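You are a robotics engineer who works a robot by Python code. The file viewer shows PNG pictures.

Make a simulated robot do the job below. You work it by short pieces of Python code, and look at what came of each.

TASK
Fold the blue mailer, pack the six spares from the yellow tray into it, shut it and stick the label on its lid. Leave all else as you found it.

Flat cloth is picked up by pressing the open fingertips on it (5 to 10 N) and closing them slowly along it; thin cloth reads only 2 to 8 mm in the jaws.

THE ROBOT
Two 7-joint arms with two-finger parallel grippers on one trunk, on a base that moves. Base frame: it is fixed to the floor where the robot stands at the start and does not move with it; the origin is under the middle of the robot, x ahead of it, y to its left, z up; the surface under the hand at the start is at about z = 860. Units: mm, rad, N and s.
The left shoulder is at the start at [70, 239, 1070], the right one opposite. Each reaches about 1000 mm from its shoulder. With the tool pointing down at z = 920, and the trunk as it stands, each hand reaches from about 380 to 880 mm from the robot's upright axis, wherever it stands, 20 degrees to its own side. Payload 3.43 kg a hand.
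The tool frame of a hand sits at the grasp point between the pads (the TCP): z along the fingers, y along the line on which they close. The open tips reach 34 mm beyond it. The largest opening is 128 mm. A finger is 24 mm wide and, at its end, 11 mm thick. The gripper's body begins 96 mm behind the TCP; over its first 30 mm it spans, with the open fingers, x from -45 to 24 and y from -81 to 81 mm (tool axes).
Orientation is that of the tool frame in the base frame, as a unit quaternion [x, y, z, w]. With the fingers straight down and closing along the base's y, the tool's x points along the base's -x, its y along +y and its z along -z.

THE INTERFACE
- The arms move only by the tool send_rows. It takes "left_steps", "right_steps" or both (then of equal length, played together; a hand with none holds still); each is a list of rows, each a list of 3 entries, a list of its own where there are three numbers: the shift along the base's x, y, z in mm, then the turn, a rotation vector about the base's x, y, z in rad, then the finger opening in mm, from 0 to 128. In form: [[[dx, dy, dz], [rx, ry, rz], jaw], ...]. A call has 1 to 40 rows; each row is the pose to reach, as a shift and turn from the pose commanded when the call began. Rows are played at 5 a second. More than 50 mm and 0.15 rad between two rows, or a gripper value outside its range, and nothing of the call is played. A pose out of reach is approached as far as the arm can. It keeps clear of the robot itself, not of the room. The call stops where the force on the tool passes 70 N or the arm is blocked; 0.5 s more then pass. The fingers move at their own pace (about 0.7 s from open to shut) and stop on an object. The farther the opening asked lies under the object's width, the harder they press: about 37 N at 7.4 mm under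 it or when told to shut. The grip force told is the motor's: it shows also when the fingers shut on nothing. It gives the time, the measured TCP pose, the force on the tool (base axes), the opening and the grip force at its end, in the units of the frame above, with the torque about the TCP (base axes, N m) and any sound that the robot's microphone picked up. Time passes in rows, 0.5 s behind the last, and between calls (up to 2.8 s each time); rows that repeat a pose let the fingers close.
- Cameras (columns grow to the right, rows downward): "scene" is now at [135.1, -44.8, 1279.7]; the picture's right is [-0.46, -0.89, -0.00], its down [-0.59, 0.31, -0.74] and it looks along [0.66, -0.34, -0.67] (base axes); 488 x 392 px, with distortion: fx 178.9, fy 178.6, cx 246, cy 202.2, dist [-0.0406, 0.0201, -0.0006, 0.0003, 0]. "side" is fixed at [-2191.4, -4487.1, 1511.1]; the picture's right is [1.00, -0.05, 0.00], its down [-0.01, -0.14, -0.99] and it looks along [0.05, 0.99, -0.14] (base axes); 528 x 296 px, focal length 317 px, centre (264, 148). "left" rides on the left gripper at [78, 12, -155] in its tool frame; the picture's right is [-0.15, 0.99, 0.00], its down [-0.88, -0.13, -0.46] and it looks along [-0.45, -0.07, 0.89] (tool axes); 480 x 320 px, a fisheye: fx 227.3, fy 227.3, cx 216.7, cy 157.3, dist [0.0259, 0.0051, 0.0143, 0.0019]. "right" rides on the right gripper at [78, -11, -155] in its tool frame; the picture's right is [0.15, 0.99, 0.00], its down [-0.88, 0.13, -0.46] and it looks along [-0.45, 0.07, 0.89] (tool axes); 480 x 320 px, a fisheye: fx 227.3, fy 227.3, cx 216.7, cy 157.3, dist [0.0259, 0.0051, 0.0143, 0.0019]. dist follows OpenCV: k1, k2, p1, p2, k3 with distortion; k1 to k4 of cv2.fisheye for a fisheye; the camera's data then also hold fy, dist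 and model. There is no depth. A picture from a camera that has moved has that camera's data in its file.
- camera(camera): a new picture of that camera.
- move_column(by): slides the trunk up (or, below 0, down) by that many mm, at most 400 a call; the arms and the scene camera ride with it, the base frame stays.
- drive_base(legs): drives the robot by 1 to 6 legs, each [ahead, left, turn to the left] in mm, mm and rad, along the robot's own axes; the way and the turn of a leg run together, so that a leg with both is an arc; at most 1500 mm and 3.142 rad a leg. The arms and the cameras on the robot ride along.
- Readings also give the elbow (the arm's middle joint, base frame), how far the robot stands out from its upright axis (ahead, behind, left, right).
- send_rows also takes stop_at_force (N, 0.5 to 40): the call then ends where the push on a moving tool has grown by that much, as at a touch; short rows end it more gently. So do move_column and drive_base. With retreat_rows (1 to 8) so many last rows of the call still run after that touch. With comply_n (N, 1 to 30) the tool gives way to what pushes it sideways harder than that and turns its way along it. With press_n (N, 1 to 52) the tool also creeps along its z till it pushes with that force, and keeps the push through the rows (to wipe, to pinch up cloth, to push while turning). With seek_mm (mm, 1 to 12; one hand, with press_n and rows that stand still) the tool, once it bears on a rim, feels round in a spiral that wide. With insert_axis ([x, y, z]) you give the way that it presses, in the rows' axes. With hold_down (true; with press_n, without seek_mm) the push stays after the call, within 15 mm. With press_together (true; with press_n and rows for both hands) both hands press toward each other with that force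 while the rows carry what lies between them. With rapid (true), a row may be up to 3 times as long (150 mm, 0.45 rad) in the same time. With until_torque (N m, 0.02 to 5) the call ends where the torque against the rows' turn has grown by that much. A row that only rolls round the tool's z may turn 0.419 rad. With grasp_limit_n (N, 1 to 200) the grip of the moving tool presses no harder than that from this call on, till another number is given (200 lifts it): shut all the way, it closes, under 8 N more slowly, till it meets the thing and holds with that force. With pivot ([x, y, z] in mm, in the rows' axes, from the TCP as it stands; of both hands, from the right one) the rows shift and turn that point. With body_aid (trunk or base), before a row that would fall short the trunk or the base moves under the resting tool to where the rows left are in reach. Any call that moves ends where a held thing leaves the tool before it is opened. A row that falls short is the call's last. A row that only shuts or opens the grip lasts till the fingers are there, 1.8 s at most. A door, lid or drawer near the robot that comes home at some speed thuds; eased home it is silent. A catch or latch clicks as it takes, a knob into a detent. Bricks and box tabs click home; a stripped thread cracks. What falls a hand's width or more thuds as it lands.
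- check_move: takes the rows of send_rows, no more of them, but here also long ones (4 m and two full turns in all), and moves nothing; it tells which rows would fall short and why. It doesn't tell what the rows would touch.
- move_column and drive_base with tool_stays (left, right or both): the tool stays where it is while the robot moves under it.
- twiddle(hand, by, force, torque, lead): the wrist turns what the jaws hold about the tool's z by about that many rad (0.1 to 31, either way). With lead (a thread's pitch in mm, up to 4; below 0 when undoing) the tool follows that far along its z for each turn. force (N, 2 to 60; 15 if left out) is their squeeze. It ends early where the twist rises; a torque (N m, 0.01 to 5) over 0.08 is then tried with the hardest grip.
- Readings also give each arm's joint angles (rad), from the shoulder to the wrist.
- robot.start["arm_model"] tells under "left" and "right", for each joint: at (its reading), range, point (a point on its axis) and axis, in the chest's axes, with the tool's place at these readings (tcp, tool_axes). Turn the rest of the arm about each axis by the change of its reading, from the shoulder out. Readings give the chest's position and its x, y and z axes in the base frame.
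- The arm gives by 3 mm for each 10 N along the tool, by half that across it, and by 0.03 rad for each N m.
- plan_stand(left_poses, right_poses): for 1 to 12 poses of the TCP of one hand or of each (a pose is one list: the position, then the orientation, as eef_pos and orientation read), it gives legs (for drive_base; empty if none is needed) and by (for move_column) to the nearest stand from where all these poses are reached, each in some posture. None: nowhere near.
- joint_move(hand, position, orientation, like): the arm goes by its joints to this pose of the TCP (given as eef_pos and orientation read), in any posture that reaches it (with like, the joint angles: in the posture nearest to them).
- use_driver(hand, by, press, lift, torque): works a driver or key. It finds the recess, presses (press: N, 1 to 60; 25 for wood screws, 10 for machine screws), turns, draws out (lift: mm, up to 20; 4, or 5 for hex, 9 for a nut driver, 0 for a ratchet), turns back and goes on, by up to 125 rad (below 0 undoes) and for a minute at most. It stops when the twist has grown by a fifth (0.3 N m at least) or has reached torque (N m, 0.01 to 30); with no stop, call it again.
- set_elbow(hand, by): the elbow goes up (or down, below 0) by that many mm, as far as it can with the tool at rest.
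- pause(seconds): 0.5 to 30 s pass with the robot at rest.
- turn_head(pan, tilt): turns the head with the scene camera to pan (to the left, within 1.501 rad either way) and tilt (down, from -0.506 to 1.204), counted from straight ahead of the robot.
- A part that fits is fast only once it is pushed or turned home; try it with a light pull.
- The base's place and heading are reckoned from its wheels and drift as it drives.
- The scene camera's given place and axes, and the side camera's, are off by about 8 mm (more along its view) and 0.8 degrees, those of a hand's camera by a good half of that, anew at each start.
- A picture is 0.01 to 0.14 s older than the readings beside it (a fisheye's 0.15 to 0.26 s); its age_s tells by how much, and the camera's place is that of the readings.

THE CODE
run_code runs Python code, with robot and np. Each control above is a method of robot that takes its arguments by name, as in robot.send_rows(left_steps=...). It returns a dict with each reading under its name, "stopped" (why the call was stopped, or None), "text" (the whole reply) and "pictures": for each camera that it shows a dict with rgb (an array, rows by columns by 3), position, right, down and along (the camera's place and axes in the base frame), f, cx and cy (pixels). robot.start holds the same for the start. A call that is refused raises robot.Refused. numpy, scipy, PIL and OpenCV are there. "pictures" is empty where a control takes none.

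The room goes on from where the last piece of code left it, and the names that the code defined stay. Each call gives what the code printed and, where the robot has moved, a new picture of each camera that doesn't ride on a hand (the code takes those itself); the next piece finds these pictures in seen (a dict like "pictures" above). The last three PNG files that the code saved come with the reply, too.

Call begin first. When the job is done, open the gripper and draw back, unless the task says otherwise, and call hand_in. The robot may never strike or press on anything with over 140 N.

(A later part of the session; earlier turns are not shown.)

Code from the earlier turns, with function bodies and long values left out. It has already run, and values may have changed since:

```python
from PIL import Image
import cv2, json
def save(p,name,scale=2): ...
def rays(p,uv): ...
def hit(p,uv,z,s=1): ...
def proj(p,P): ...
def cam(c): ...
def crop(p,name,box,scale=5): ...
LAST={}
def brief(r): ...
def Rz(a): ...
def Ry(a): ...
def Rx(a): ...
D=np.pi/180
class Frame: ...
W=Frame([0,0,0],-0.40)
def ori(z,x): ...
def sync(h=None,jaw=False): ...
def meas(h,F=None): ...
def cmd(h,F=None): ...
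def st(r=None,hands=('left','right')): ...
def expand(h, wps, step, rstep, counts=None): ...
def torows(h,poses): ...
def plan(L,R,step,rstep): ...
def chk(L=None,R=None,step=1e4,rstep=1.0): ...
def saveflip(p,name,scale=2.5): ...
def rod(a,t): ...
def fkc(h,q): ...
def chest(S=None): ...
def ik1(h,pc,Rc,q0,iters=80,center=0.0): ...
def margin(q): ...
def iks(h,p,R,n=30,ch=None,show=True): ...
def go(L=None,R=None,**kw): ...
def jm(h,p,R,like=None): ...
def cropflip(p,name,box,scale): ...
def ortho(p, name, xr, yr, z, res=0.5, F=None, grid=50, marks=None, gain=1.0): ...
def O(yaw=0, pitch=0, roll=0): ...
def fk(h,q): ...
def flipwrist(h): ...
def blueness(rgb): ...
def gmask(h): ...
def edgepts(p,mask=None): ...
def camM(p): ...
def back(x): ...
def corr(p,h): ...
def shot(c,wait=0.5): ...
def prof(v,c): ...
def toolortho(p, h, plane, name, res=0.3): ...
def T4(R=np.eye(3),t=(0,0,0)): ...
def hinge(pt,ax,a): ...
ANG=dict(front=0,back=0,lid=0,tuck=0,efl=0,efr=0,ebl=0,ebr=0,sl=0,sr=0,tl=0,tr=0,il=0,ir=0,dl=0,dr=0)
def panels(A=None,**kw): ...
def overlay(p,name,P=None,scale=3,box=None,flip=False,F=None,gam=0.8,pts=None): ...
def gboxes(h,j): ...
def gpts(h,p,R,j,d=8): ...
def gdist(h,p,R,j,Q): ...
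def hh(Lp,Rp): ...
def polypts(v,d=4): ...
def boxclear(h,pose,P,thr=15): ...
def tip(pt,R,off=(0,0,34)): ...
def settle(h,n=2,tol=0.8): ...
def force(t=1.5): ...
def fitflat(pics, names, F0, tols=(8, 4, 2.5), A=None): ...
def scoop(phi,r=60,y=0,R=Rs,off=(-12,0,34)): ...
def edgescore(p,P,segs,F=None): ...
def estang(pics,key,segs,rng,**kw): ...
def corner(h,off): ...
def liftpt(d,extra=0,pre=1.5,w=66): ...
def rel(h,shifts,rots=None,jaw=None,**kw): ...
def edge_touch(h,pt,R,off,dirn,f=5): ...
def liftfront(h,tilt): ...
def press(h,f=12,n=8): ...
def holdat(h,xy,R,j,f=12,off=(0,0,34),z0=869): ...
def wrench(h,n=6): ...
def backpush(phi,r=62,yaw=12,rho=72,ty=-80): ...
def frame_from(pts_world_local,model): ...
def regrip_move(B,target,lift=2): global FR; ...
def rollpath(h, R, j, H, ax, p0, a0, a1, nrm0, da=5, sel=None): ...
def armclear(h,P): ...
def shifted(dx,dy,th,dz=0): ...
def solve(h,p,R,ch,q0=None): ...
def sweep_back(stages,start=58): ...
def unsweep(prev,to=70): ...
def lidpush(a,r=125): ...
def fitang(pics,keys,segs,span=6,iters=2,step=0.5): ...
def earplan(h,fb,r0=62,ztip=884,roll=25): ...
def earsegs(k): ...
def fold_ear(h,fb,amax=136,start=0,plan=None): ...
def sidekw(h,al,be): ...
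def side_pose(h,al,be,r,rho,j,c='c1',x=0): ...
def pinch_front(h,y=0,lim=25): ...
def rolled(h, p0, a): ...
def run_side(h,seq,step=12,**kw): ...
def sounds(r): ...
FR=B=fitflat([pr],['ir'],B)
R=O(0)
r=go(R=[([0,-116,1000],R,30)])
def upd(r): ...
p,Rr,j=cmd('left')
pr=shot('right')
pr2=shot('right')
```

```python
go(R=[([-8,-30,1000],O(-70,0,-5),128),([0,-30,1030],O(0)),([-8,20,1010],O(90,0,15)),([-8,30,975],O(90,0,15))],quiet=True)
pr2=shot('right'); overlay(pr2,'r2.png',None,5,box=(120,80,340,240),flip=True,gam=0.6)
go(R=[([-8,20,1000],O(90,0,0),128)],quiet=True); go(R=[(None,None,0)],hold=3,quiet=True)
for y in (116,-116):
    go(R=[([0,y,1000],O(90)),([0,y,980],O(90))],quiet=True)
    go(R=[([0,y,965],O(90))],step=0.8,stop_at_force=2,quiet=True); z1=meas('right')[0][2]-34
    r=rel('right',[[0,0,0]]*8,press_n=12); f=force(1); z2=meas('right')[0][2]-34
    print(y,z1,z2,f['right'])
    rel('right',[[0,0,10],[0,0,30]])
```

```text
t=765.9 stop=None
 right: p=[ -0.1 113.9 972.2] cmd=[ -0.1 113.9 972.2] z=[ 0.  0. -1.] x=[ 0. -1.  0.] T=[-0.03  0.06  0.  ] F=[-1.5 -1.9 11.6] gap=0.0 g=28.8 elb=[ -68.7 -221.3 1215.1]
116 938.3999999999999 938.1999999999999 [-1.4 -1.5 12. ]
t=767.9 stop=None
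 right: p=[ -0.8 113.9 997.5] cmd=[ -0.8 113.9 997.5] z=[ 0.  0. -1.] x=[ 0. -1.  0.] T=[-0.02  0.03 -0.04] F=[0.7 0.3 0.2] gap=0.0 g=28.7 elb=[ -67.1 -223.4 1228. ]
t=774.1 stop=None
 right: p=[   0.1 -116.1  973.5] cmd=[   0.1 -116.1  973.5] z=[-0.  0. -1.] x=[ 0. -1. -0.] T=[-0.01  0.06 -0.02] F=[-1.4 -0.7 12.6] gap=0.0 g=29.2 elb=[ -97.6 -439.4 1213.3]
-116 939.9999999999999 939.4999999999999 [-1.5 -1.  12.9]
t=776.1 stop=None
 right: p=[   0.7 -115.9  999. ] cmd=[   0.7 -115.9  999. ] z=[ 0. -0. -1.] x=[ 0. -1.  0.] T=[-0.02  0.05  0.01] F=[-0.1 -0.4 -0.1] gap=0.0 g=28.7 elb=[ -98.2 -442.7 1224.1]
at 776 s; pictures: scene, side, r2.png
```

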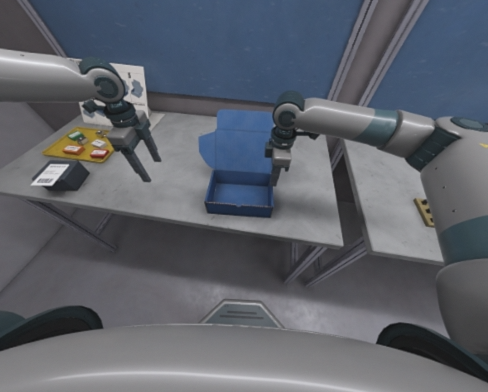

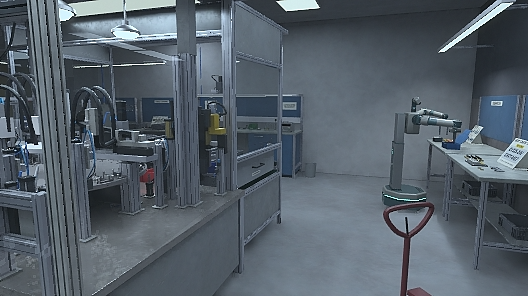

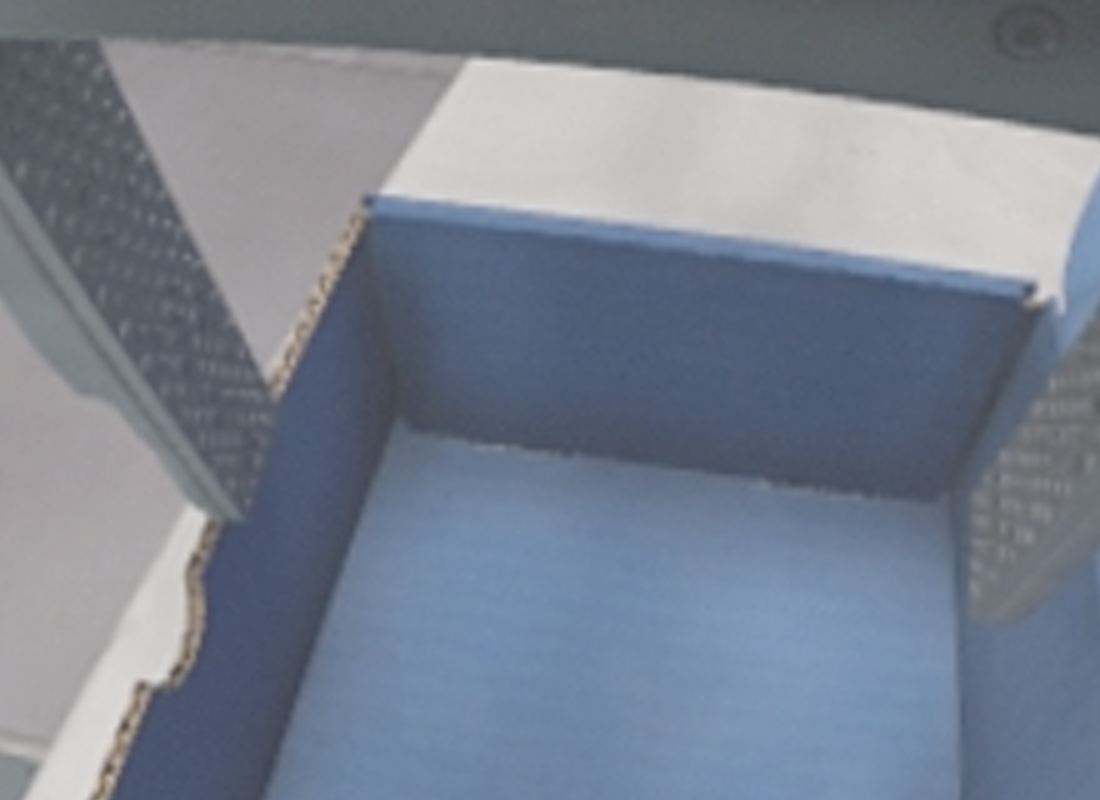

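```python
go(R=[([0,-200,1050],O(90)),([0,-300,1080],O(90,0,50),128)],L=[([-10,200,1030],O(-45),36),([0,116,1000],O(0),36)],quiet=True); sync()
go(L=[([0,116.5,906],O(0),36)],step=20,quiet=True); settle('left',1)
go(L=[(None,None,0)],hold=5,grasp_limit_n=30)
PW=cmd('left')[0]
def tilted(a,h):
    H=np.array([0,122,860.]); Rr=Rx(-a*D)
    return (H+[0,0,h]+Rr@(PW-H),Rr@O(0))
r=chk(L=[tilted(0,30),tilted(30,50),tilted(60,50)])
go(L=[tilted(0,30),tilted(30,50),tilted(60,50)],step=12,rstep=0.08)
go(R=[([0,-200,1075],O(90,0,88)),([0,-70,1075],O(90,0,88))],step=25)
pr=shot('right'); overlay(pr,'r1.png',None,3,flip=True,gam=0.6)
```

```text
t=784.9 stop=None
 left: p=[ -0.1 116.3 904.7] cmd=[ -0.  116.5 906. ] z=[ 0.  0. -1.] x=[-1. -0.  0.] T=[ 0.01 -0.08  0.03] F=[-0.5  1.1  0.3] gap=9.1 g=26.5 elb=[-123.2  388.2 1303. ]
every row is in reach
t=789.9 stop=None
 left: p=[  0.4 157.5 935.5] cmd=[  0.  159.1 937.8] z=[-0.   -0.87 -0.5 ] x=[-1. -0.  0.] T=[ 0.02  0.07 -0.01] F=[-0.4  0.4 -1.2] gap=9.1 g=26.4 elb=[-267.7  543.  1161.6]
t=793.7 stop=None
 right: p=[   0.5  -68.1 1070.9] cmd=[   0.  -70. 1075.] z=[-0.    1.   -0.04] x=[ 0.   -0.04 -1.  ] T=[-0.01 -0.03  0.01] F=[ 1.   0.6 -0.1] gap=128.0 g=0.0 elb=[-239.2 -544.1 1037.6]
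at 794 s; pictures: scene, side, r1.png
```

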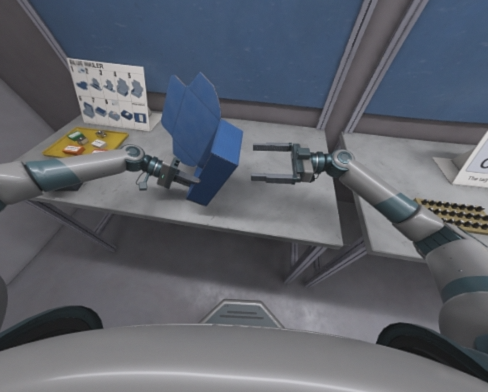

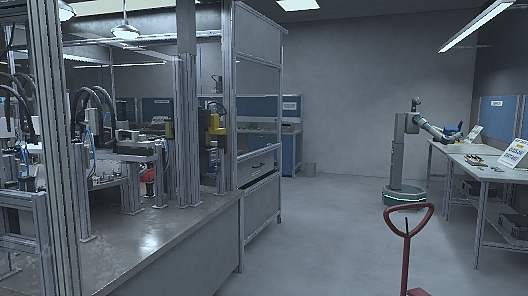

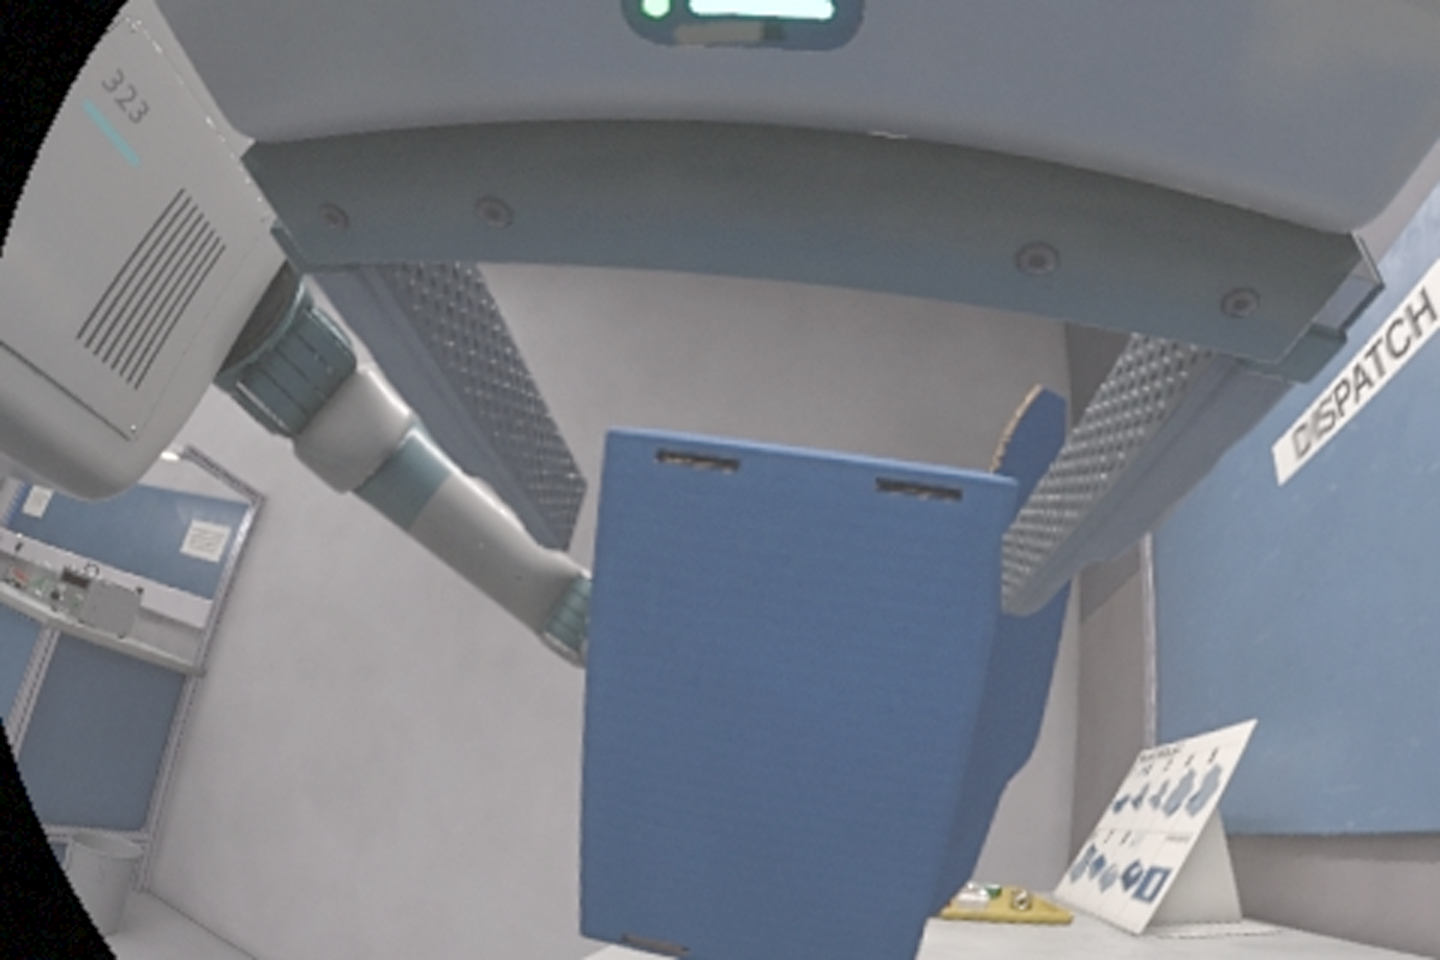

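```python
go(L=[tilted(88,110)],step=12,rstep=0.08,quiet=True)
outs=[]
for zs in (970+236,970+8):
    go(R=[([0,55,zs+40],O(90,0,90))],step=25,quiet=True)
    pr=shot('right')
    c=np.array([0,122-(zs-970)*0.035,zs])
    xs=np.arange(-85,85,0.14); zz=np.arange(22,-22,-0.14); Z,X=np.meshgrid(zz,xs,indexing='ij')
    P=np.stack([X.ravel(),np.full(X.size,c[1]),c[2]+Z.ravel()],1)
    uv=proj(pr,B.b(P)).reshape(X.shape+(2,)).astype(np.float32)
    im=cv2.remap(pr['rgb'],uv[...,0],uv[...,1],cv2.INTER_CUBIC); outs.append((255*(im/255)**0.5).astype(np.uint8))
Image.fromarray(np.vstack(outs)).save('r1.png')
```

```text
at 803 s; pictures: scene, side, r1.png
```

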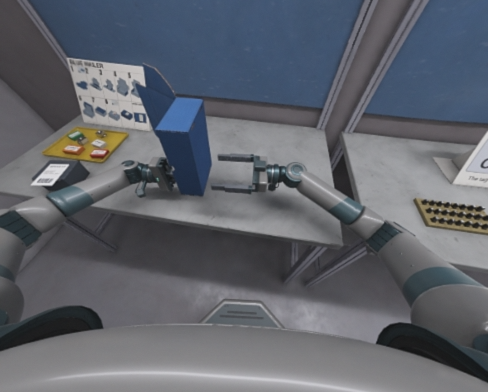

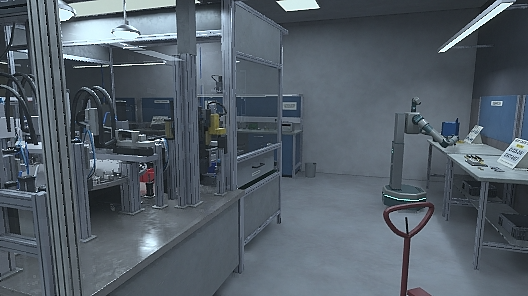

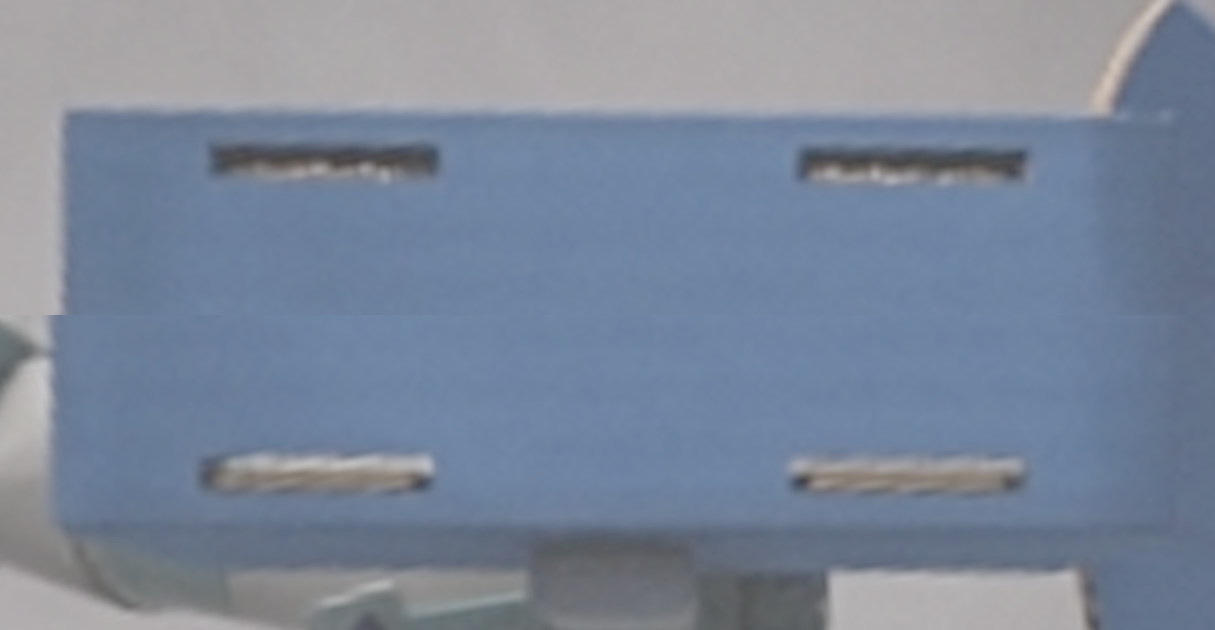

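```python
def slotview(zs,ang,dist=215):
    c=np.array([0,122-(zs-970)*0.035,zs])
    # ray rising by ang; it lies 6 deg from tool z towards the fingers
    R=O(90,0,90+ang-6); d=np.array([0,np.cos(ang*D),np.sin(ang*D)])
    camp=c-d*dist; p=camp-R@np.array([78,-11,-155.]); p[0]=0
    return p,R,c
def slotimg(pr,c,n=14):
    xs=np.arange(-85,85,0.14); zz=np.arange(n,-n,-0.14); Z,X=np.meshgrid(zz,xs,indexing='ij')
    P=np.stack([X.ravel(),np.full(X.size,c[1]),c[2]+Z.ravel()],1)
    uv=proj(pr,B.b(P)).reshape(X.shape+(2,)).astype(np.float32)
    im=cv2.remap(pr['rgb'],uv[...,0],uv[...,1],cv2.INTER_CUBIC); return (255*(im/255)**0.5).astype(np.uint8)
for zs,ang in ((978,-30),(978,-10),(1206,-25),(1206,0),(1206,25)):
    p,R,c=slotview(zs,ang); print(zs,ang,p,tip(p,R,(0,0,-34)),gpts('right',p,R,128).min(0),gpts('right',p,R,128).max(0))
```

```text
978 -30 [   0.   106.8 1057.5] [   0.   134.3 1037.5] [ -81.  -157.2 1027.8] [  81.   141.3 1268.4]
978 -10 [   0.    80.5 1047.6] [   0.   113.2 1038.2] [ -81.  -212.1  983.7] [  81.   116.5 1175.6]
1206 -25 [   0.    91.9 1283.9] [   0.   121.1 1266.4] [ -81.  -182.4 1256.1] [  81.   127.2 1476.1]
1206 0 [   0.    61.  1267.4] [   0.    94.9 1263.8] [ -81.  -232.6 1175.1] [  81.    96.1 1347.4]
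1206 25 [   0.    40.  1239.4] [   0.    72.2 1250.4] [ -81.  -250.4 1073.7] [  81.    76.1 1261.8]
at 803 s; pictures: none, as the robot has not moved
```

```python
outs=[]
for zs,ang,dist in ((978,-3,215),(978,-30,250),(1206,-30,235),(1206,-3,215),(1206,28,200)):
    p,R,c=slotview(zs,ang,dist)
    pc,Rc,_=cmd('right')
    go(R=[(pc+[0,-30,0],Rc),(p+[0,-30,0],R),(p,R)],step=25,quiet=True)
    pr=shot('right'); outs.append(slotimg(pr,c))
Image.fromarray(np.vstack(outs)).save('r1.png')
```

```text
at 817 s; pictures: scene, side, r1.png
```

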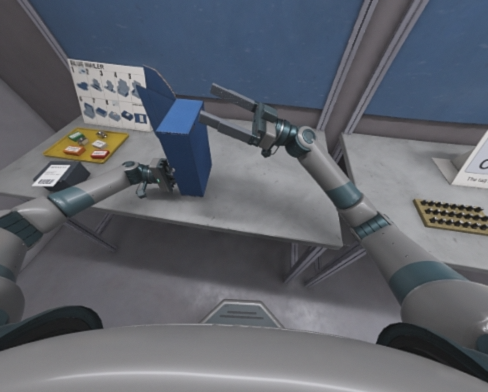

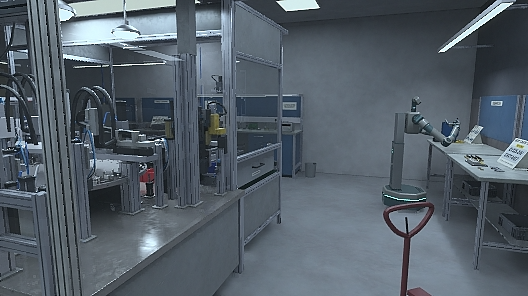

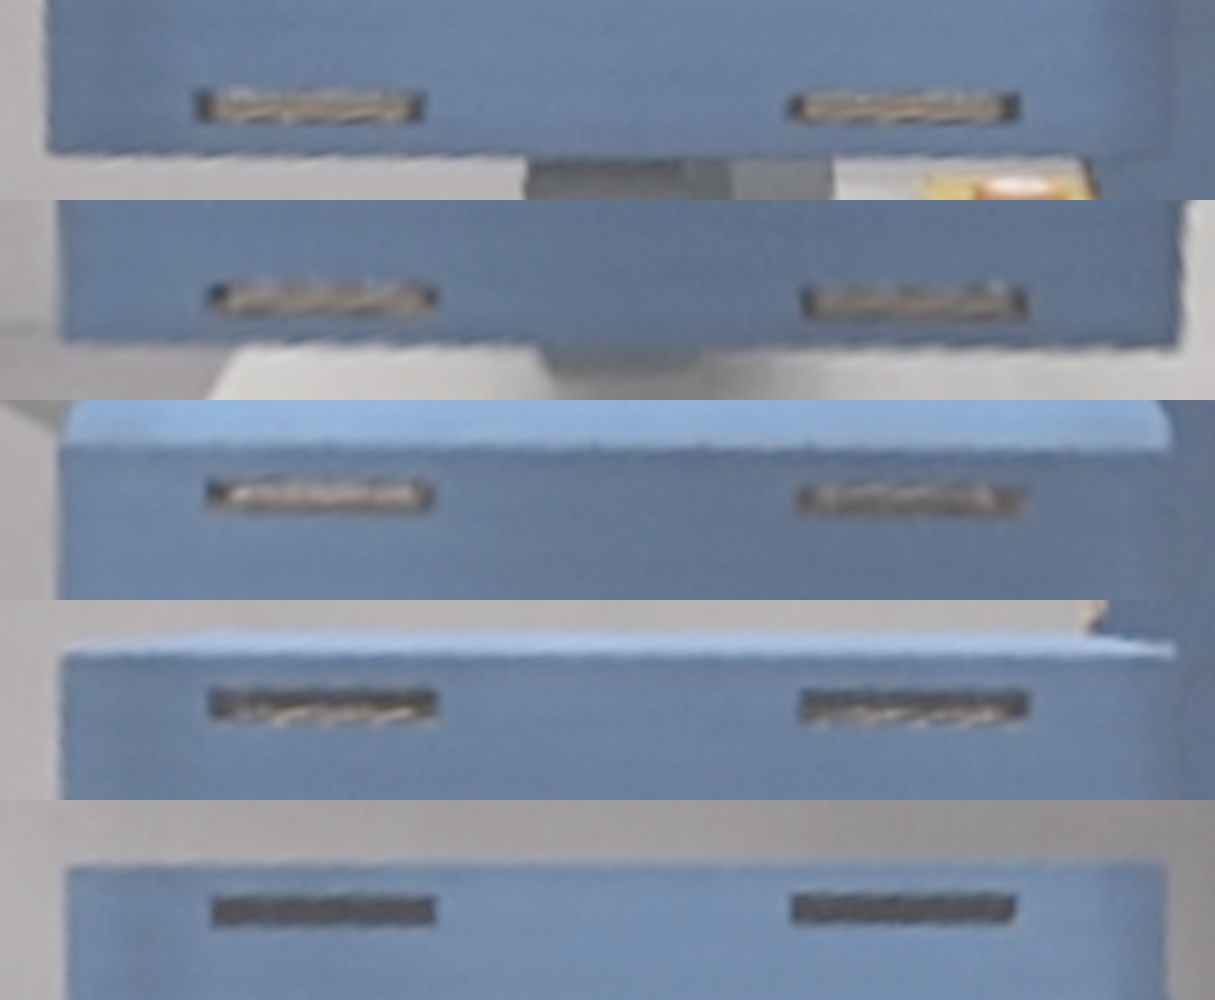

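```python
pc,Rc,_=cmd('right')
go(R=[(pc+[0,-60,0],Rc),([0,-200,1120],O(90,0,70)),([0,-260,1080],O(45,0,20))],quiet=True)
go(L=[tilted(60,60),tilted(30,40),tilted(0,20)],step=12,rstep=0.08,quiet=True); sync()
go(L=[tilted(0,-4)],step=1.5,stop_at_force=3)
go(R=[([0,-116,1000],O(0),30)],quiet=True); settle('right',1)
pr=shot('right'); overlay(pr,'r1.png',panels(),2.5,flip=True)
go(R=[([0,-115.5,907],O(0),30)],step=12,quiet=True); settle('right',1)
r=go(R=[(None,None,0)],hold=6,grasp_limit_n=200)
r=go(R=[(None,None,0)],hold=4,grasp_limit_n=8)
p,R,j=cmd('right')
for dz in (2,4,6,8):
    r=go(R=[(p+[0,0,-dz],R,0)],hold=2)
r=go(R=[(None,None,30)],hold=4)
```

```text
t=831.3 stop=stopped in row 15 (left hand): the force on the tool changed by as much as was asked; the commanded pose now lies on the row's line, as far along as the tool got
 left: p=[ -2.2 113.9 905. ] cmd=[ -2.2 113.9 905. ] z=[ 0.01 -0.   -1.  ] x=[-1.    0.01 -0.01] T=[-0.08 -0.02 -0.02] F=[-0.6 -1.2  0. ] gap=9.1 g=27.0 elb=[-133.8  424.1 1215.2]
t=838.8 stop=None
 right: p=[  -0.6 -116.8  906.3] cmd=[  -0.  -115.5  907. ] z=[ 0.   -0.01 -1.  ] x=[-1.  0. -0.] T=[-0.03 -0.01 -0.01] F=[-0.1 -5.7  0.9] gap=8.7 g=36.9 elb=[-107.3 -438.  1155.7]
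t=839.9 stop=None
 right: p=[  -0.5 -116.7  906.3] cmd=[  -0.  -115.5  907. ] z=[-0.   -0.01 -1.  ] x=[-1.    0.01  0.  ] T=[ 0.06 -0.04  0.02] F=[-0.1 -5.   0. ] gap=8.7 g=9.8 elb=[-107.3 -438.  1155.7]
t=840.6 stop=None
 right: p=[  -0.6 -116.7  906.1] cmd=[  -0.  -115.5  905. ] z=[ 0.   -0.01 -1.  ] x=[-1.    0.01 -0.  ] T=[0.03 0.04 0.02] F=[-0.4 -5.9  4.6] gap=8.7 g=10.1 elb=[-107.3 -438.  1155.7]
t=841.3 stop=None
 right: p=[  -0.6 -116.7  905.9] cmd=[  -0.  -115.5  903. ] z=[ 0.   -0.01 -1.  ] x=[-1.    0.01 -0.  ] T=[ 0.   -0.16 -0.01] F=[-1.7 -6.8  7.1] gap=8.7 g=9.4 elb=[-106.  -439.2 1153.3]
t=842.0 stop=None
 right: p=[   0.4 -118.3  903.9] cmd=[  -0.  -115.5  901. ] z=[ 0.01 -0.01 -1.  ] x=[-1.    0.   -0.01] T=[-0.06 -0.11  0.  ] F=[-3.4 -7.1  9.6] gap=9.4 g=10.4 elb=[-109.1 -438.4 1152.1]
t=843.0 stop=None
 right: p=[   0.6 -116.6  901.9] cmd=[  -0.  -115.5  899. ] z=[ 0.   -0.01 -1.  ] x=[-1.  0. -0.] T=[-0.18 -0.07  0.05] F=[-0.9 -6.   6.9] gap=9.5 g=7.6 elb=[-111.4 -437.9 1153.3]
t=844.6 stop=None
 right: p=[   0.9 -116.8  897.9] cmd=[  -0.  -115.5  899. ] z=[ 0.   -0.01 -1.  ] x=[-1.  0. -0.] T=[0.02 0.02 0.02] F=[ 0.4  0.5 -0.3] gap=30.4 g=0.1 elb=[-107.5 -438.1 1148.9]
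at 845 s; pictures: scene, side, r1.png
```

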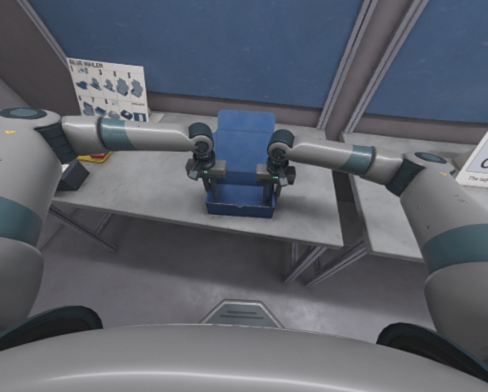

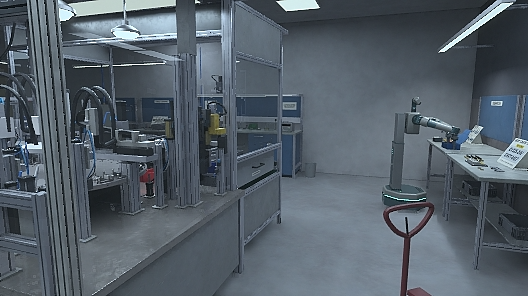

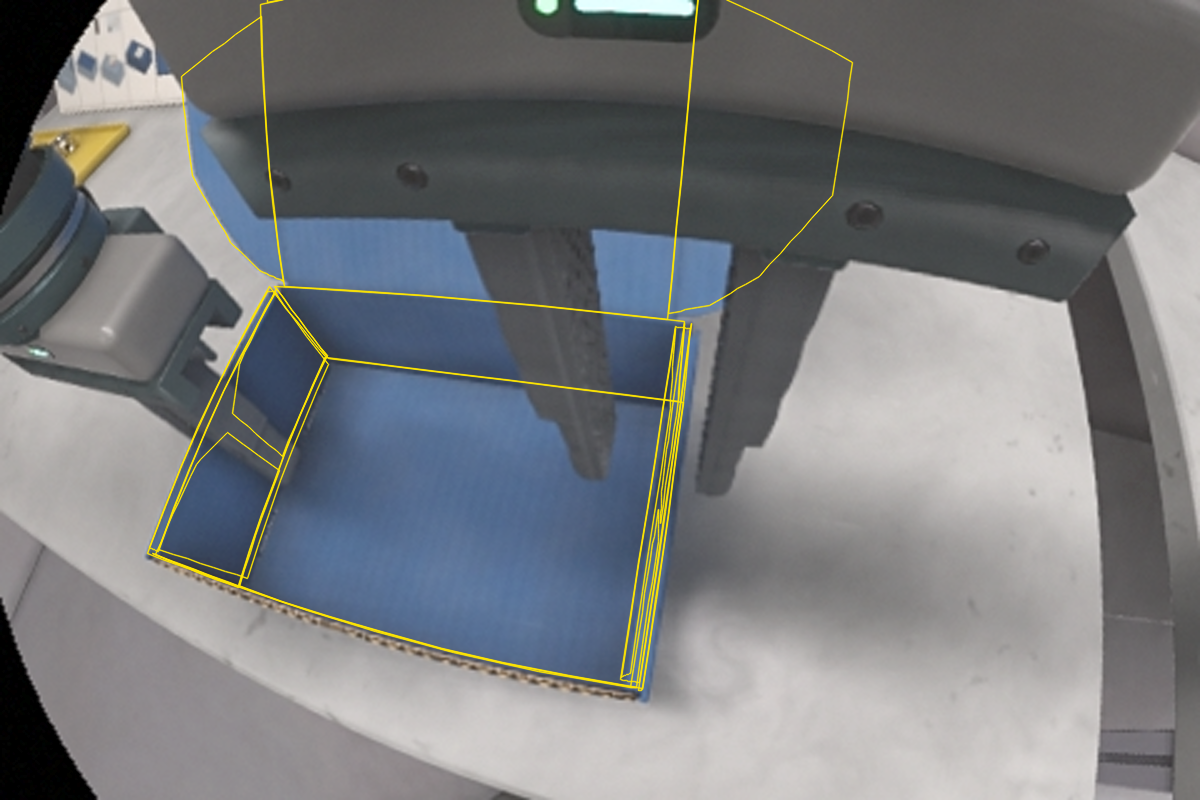

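```python
go(R=[([0,-116.5,1010],O(0),30),([0,-260,1080],O(45,0,20)),([0,-200,1120],O(90,0,70),128)],quiet=True)
def check_under(views):
    go(L=[tilted(0,30),tilted(30,50),tilted(60,60),tilted(88,110)],step=12,rstep=0.08,quiet=True)
    outs=[]
    for zs,ang,dist in views:
        p,R,c=slotview(zs,ang,dist)
        pc,Rc,_=cmd('right')
        go(R=[(pc+[0,-30,0],Rc),(p+[0,-30,0],R),(p,R)],step=25,quiet=True)
        pr=shot('right'); outs.append(slotimg(pr,c))
    Image.fromarray(np.vstack(outs)).save('r1.png')
check_under(((1206,-30,235),(1206,-3,215),(1206,28,200)))
```

```text
at 866 s; pictures: scene, side, r1.png
```

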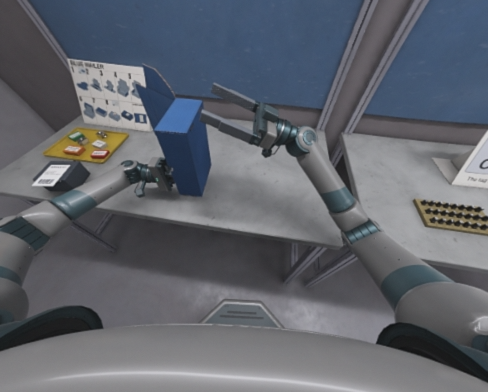

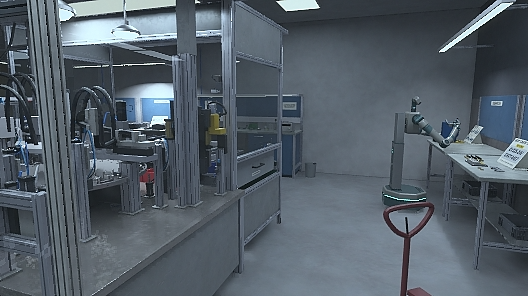

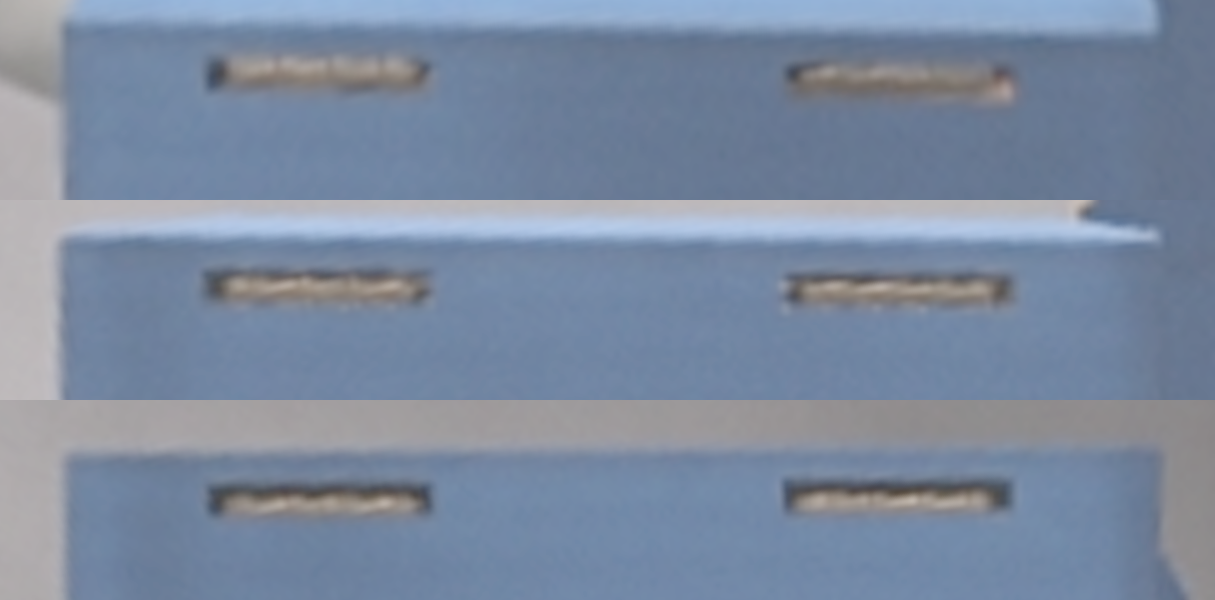

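```python
pc,Rc,_=cmd('right')
go(R=[(pc+[0,-60,0],Rc),([0,-200,1120],O(90,0,70)),([-20,-260,1100],O(0,0,0))],quiet=True)
go(L=[tilted(60,60),tilted(30,50),tilted(0,40)],step=12,rstep=0.08,quiet=True)
print(W.l(B.o),W.l(chest()[0]))
FR=B=Frame(W.b([640,400,0]),W.yaw)
r=chk(L=[tilted(0,40)])
go(L=[tilted(0,40),tilted(0,12)],step=20,rstep=0.05,quiet=True); sync('left')
go(L=[tilted(0,-6)],step=1.5,stop_at_force=3)
go(L=[(None,None,36)],hold=3,quiet=True)
go(L=[([0,116,1000],O(0),36),([-40,116,1100],O(0),36)],quiet=True)
ps=shot('scene'); overlay(ps,'r1.png',panels(),2.5)
```

```text
[633.7  -5.    0. ] [  78.7 -111.9 1257. ]
every row is in reach
t=884.8 stop=stopped in row 12 (left hand): the force on the tool changed by as much as was asked; the commanded pose now lies on the row's line, as far along as the tool got
 left: p=[ -1.3 115.3 907.1] cmd=[ -1.3 115.3 907.1] z=[ 0. -0. -1.] x=[-1. -0. -0.] T=[-0.03  0.01 -0.05] F=[ 0.4  0.4 -0.4] gap=9.1 g=25.9 elb=[-341.3  113.7 1206.8]
at 889 s; pictures: scene, side, r1.png
```

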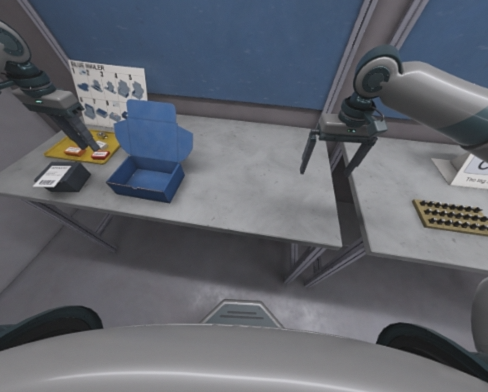

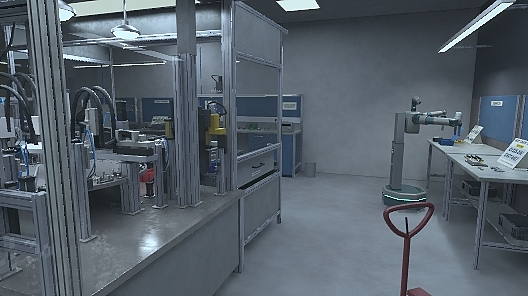

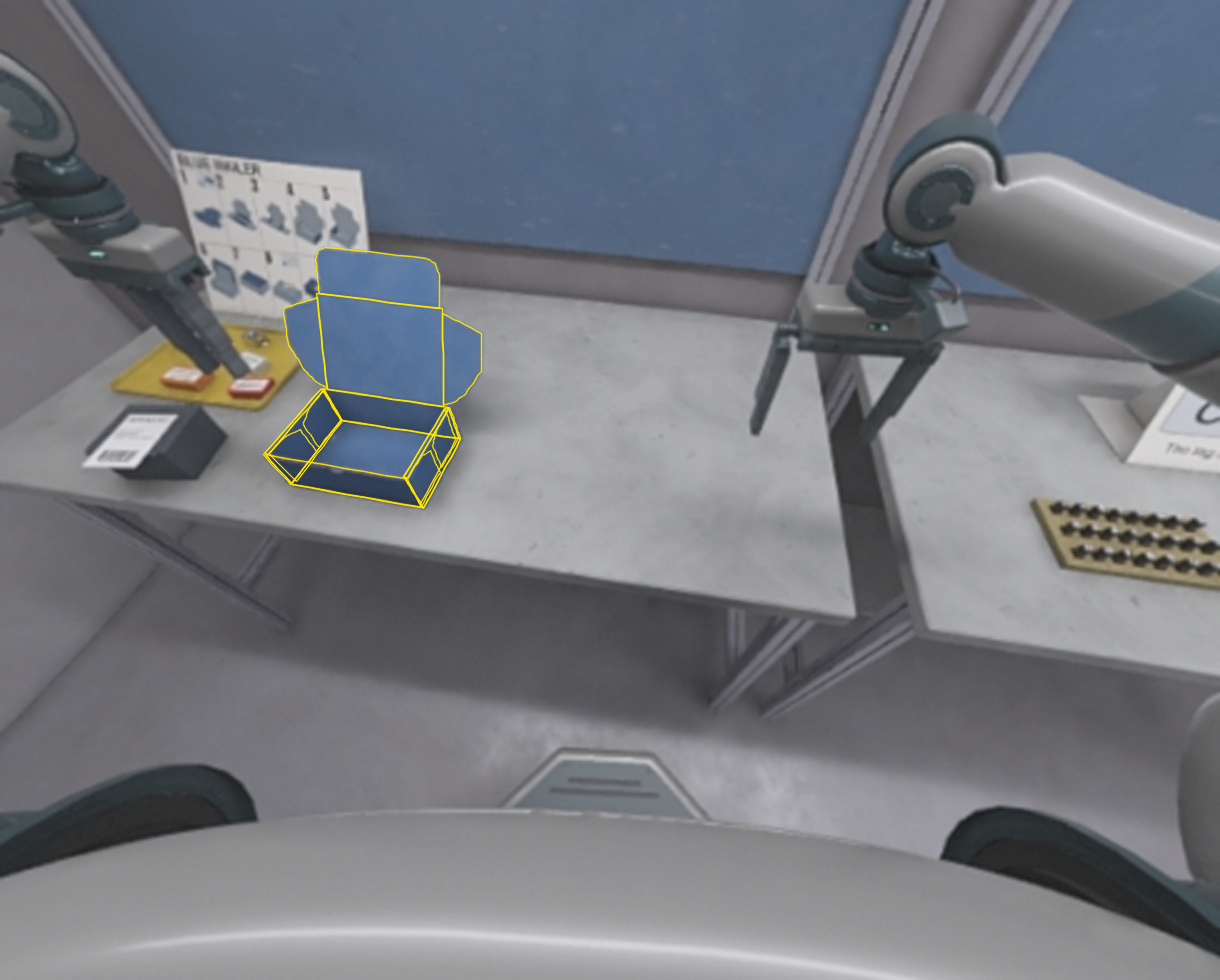

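```python
def robotframe():
    x,y,h=LAST['robot x, y, heading']; return Frame([x,y,0],h)
def drive_to(xy,yaw,F=None):
    F=F or W; RF=robotframe(); d=RF.l(F.b([xy[0],xy[1],0])); dth=F.yaw+yaw-RF.yaw
    legs=[]
    if abs(dth)>0.01: legs.append([0,0,float(dth)]); d=Rz(-dth)@d
    legs.append([float(d[0]),float(d[1]),0])
    r=upd(robot.drive_base(legs=legs)); sync(); print(r['stopped'],[l for l in r['text'].split('\n') if 'short' in l],F.l(robotframe().o),robotframe().yaw)
FR=robotframe()
go(L=[([470,330,1110],O(0),128)],R=[([470,-300,1110],O(0),128)],quiet=True)
FR=W
drive_to((150,620),0)
st()
r=upd(robot.turn_head(pan=0.0,tilt=0.85))
go(L=[([790,870,1040],O(0,0),128)])
PA=shot('left'); 
go(L=[([800,760,1030],O(0,10),128)],quiet=True); PB=shot('left')
ortho(PA,'r1.png',(660,1000),(660,1060),885,res=0.4); ortho(PB,'r2.png',(660,1000),(660,1060),885,res=0.4)
```

```text
None [] [159.8 634.2   0. ] -0.408
t=895.6 stop=None
 left: p=[ 630.6  964.7 1109.5] cmd=[ 630.6  964.7 1109.5] z=[-0. -0. -1.] x=[-1.  0.  0.] T=[ 0.02  0.01 -0.01] F=[ 0.1  0.4 -0.6] gap=128.1 g=0.1 elb=[ 449.1 1245.3 1278.4]
 right: p=[ 630.3  333.5 1109.6] cmd=[ 630.3  333.5 1109.6] z=[ 0. -0. -1.] x=[-1.  0. -0.] T=[0.04 0.02 0.01] F=[-0.9 -0.3  0.7] gap=127.7 g=0.1 elb=[ 472.1   44.3 1276.8]
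t=898.4 stop=None
 left: p=[ 788.6  870.1 1040. ] cmd=[ 790.  870. 1040.] z=[-0.01  0.   -1.  ] x=[-1.   -0.    0.01] T=[-0.01 -0.04 -0.02] F=[ 0.8 -0.1 -0.6] gap=128.1 g=0.0 elb=[ 573.7 1133.3 1249.6]
at 901 s; pictures: scene, side, r1.png, r2.png
```

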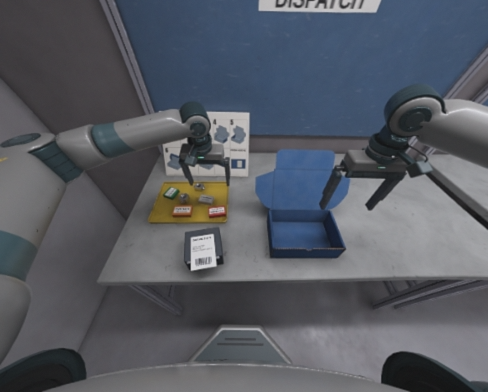

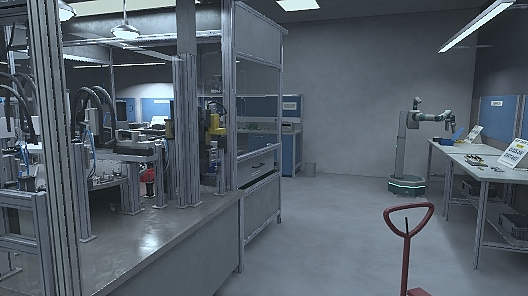

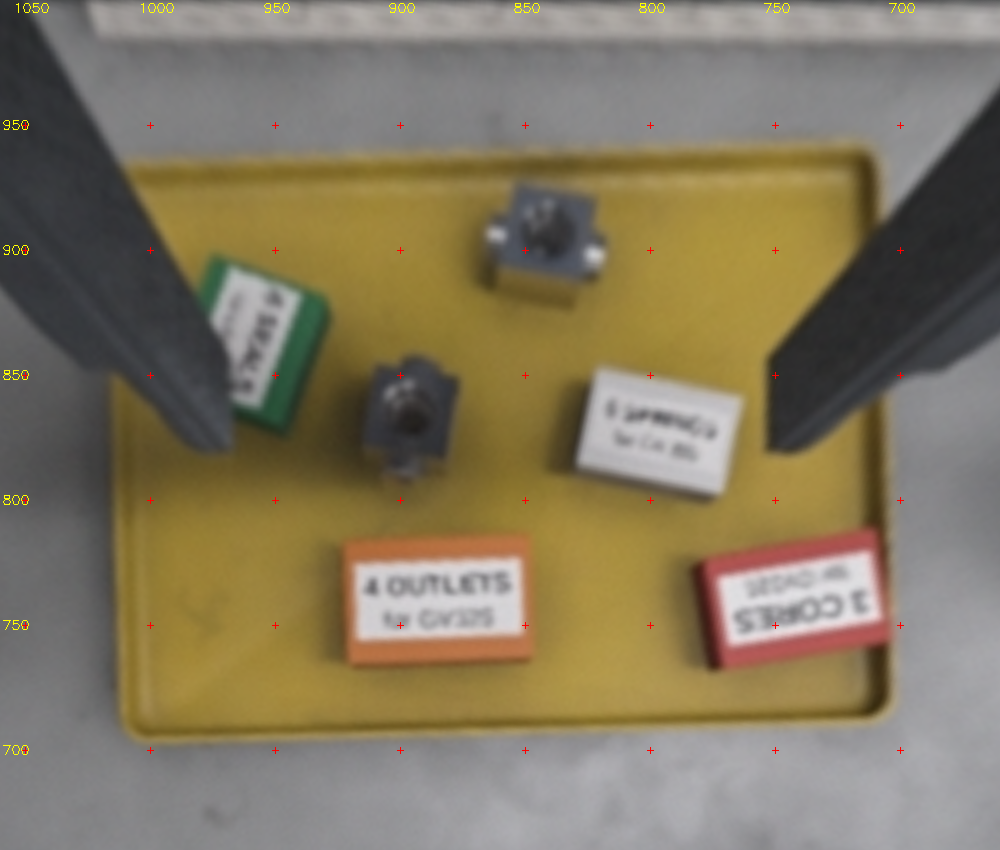

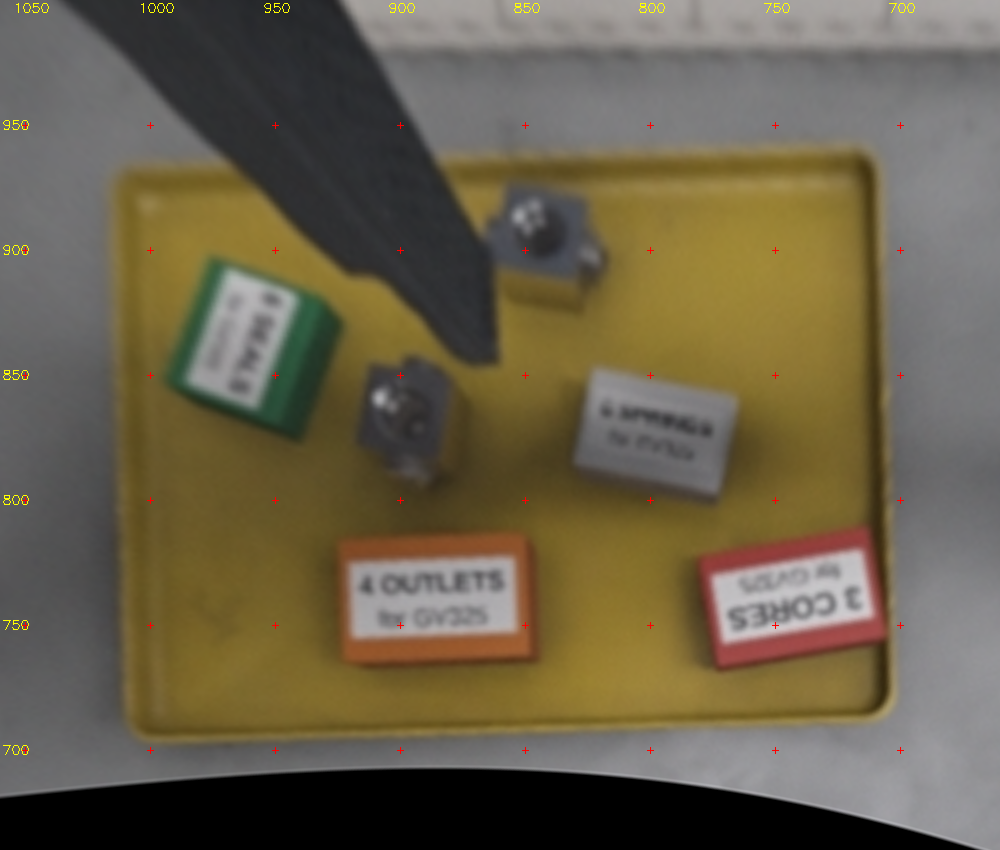

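```python
go(L=[([770,1020,1010],O(0,5),128)],quiet=True); PC=shot('left')
go(L=[([650,1100,1080],O(0,0),128)],R=[([600,500,1130],O(0)),([760,700,1040],O(0,5))],quiet=True); PD=shot('right')
PARTS={'orange':(760,884,18,30),'red':(761,742,16,28),'white':(830,797,14,22),'green':(863,962,20,13),'v1':(836,896,14,14),'v2':(908,842,14,14)}
def patch(p,c,z):
    im=ortho(p,None,(c[0]-c[2]-4,c[0]+c[2]+4),(c[1]-c[3]-4,c[1]+c[3]+4),z,res=0.7,grid=0).astype(np.float32).mean(2)
    im=cv2.GaussianBlur(im,(0,0),1.5); return (im-im.mean())/im.std()
ZS=np.arange(865,905,0.5); HT={}
for n,c in PARTS.items():
    out=[]
    for a,b in ((PB,PC),(PD,PC),(PA,PD),(PA,PB)):
        s=[(patch(a,c,z)*patch(b,c,z)).mean() for z in ZS]; out.append((float(ZS[np.argmax(s)]),round(float(max(s)),2)))
    print(n,out)
ortho(PD,'r1.png',(660,1000),(660,1060),885,res=0.4); ortho(PC,'r2.png',(660,1000),(660,1060),885,res=0.4)
```

```text
orange [(884.5, 0.98), (884.5, 0.96), (888.5, 0.97), (891.0, 0.99)]
red [(883.5, 0.97), (884.0, 0.85), (889.0, 0.89), (893.5, 0.99)]
white [(878.5, 0.52), (874.0, 0.65), (872.5, 0.7), (865.0, 0.79)]
green [(882.0, 0.94), (882.0, 0.89), (885.0, 0.45), (888.0, 0.67)]
v1 [(873.0, 0.2), (875.5, 0.52), (887.5, 0.36), (894.0, 0.71)]
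v2 [(879.5, 0.47), (881.5, 0.54), (887.0, 0.45), (886.0, 0.64)]
at 908 s; pictures: scene, side, r1.png, r2.png
```

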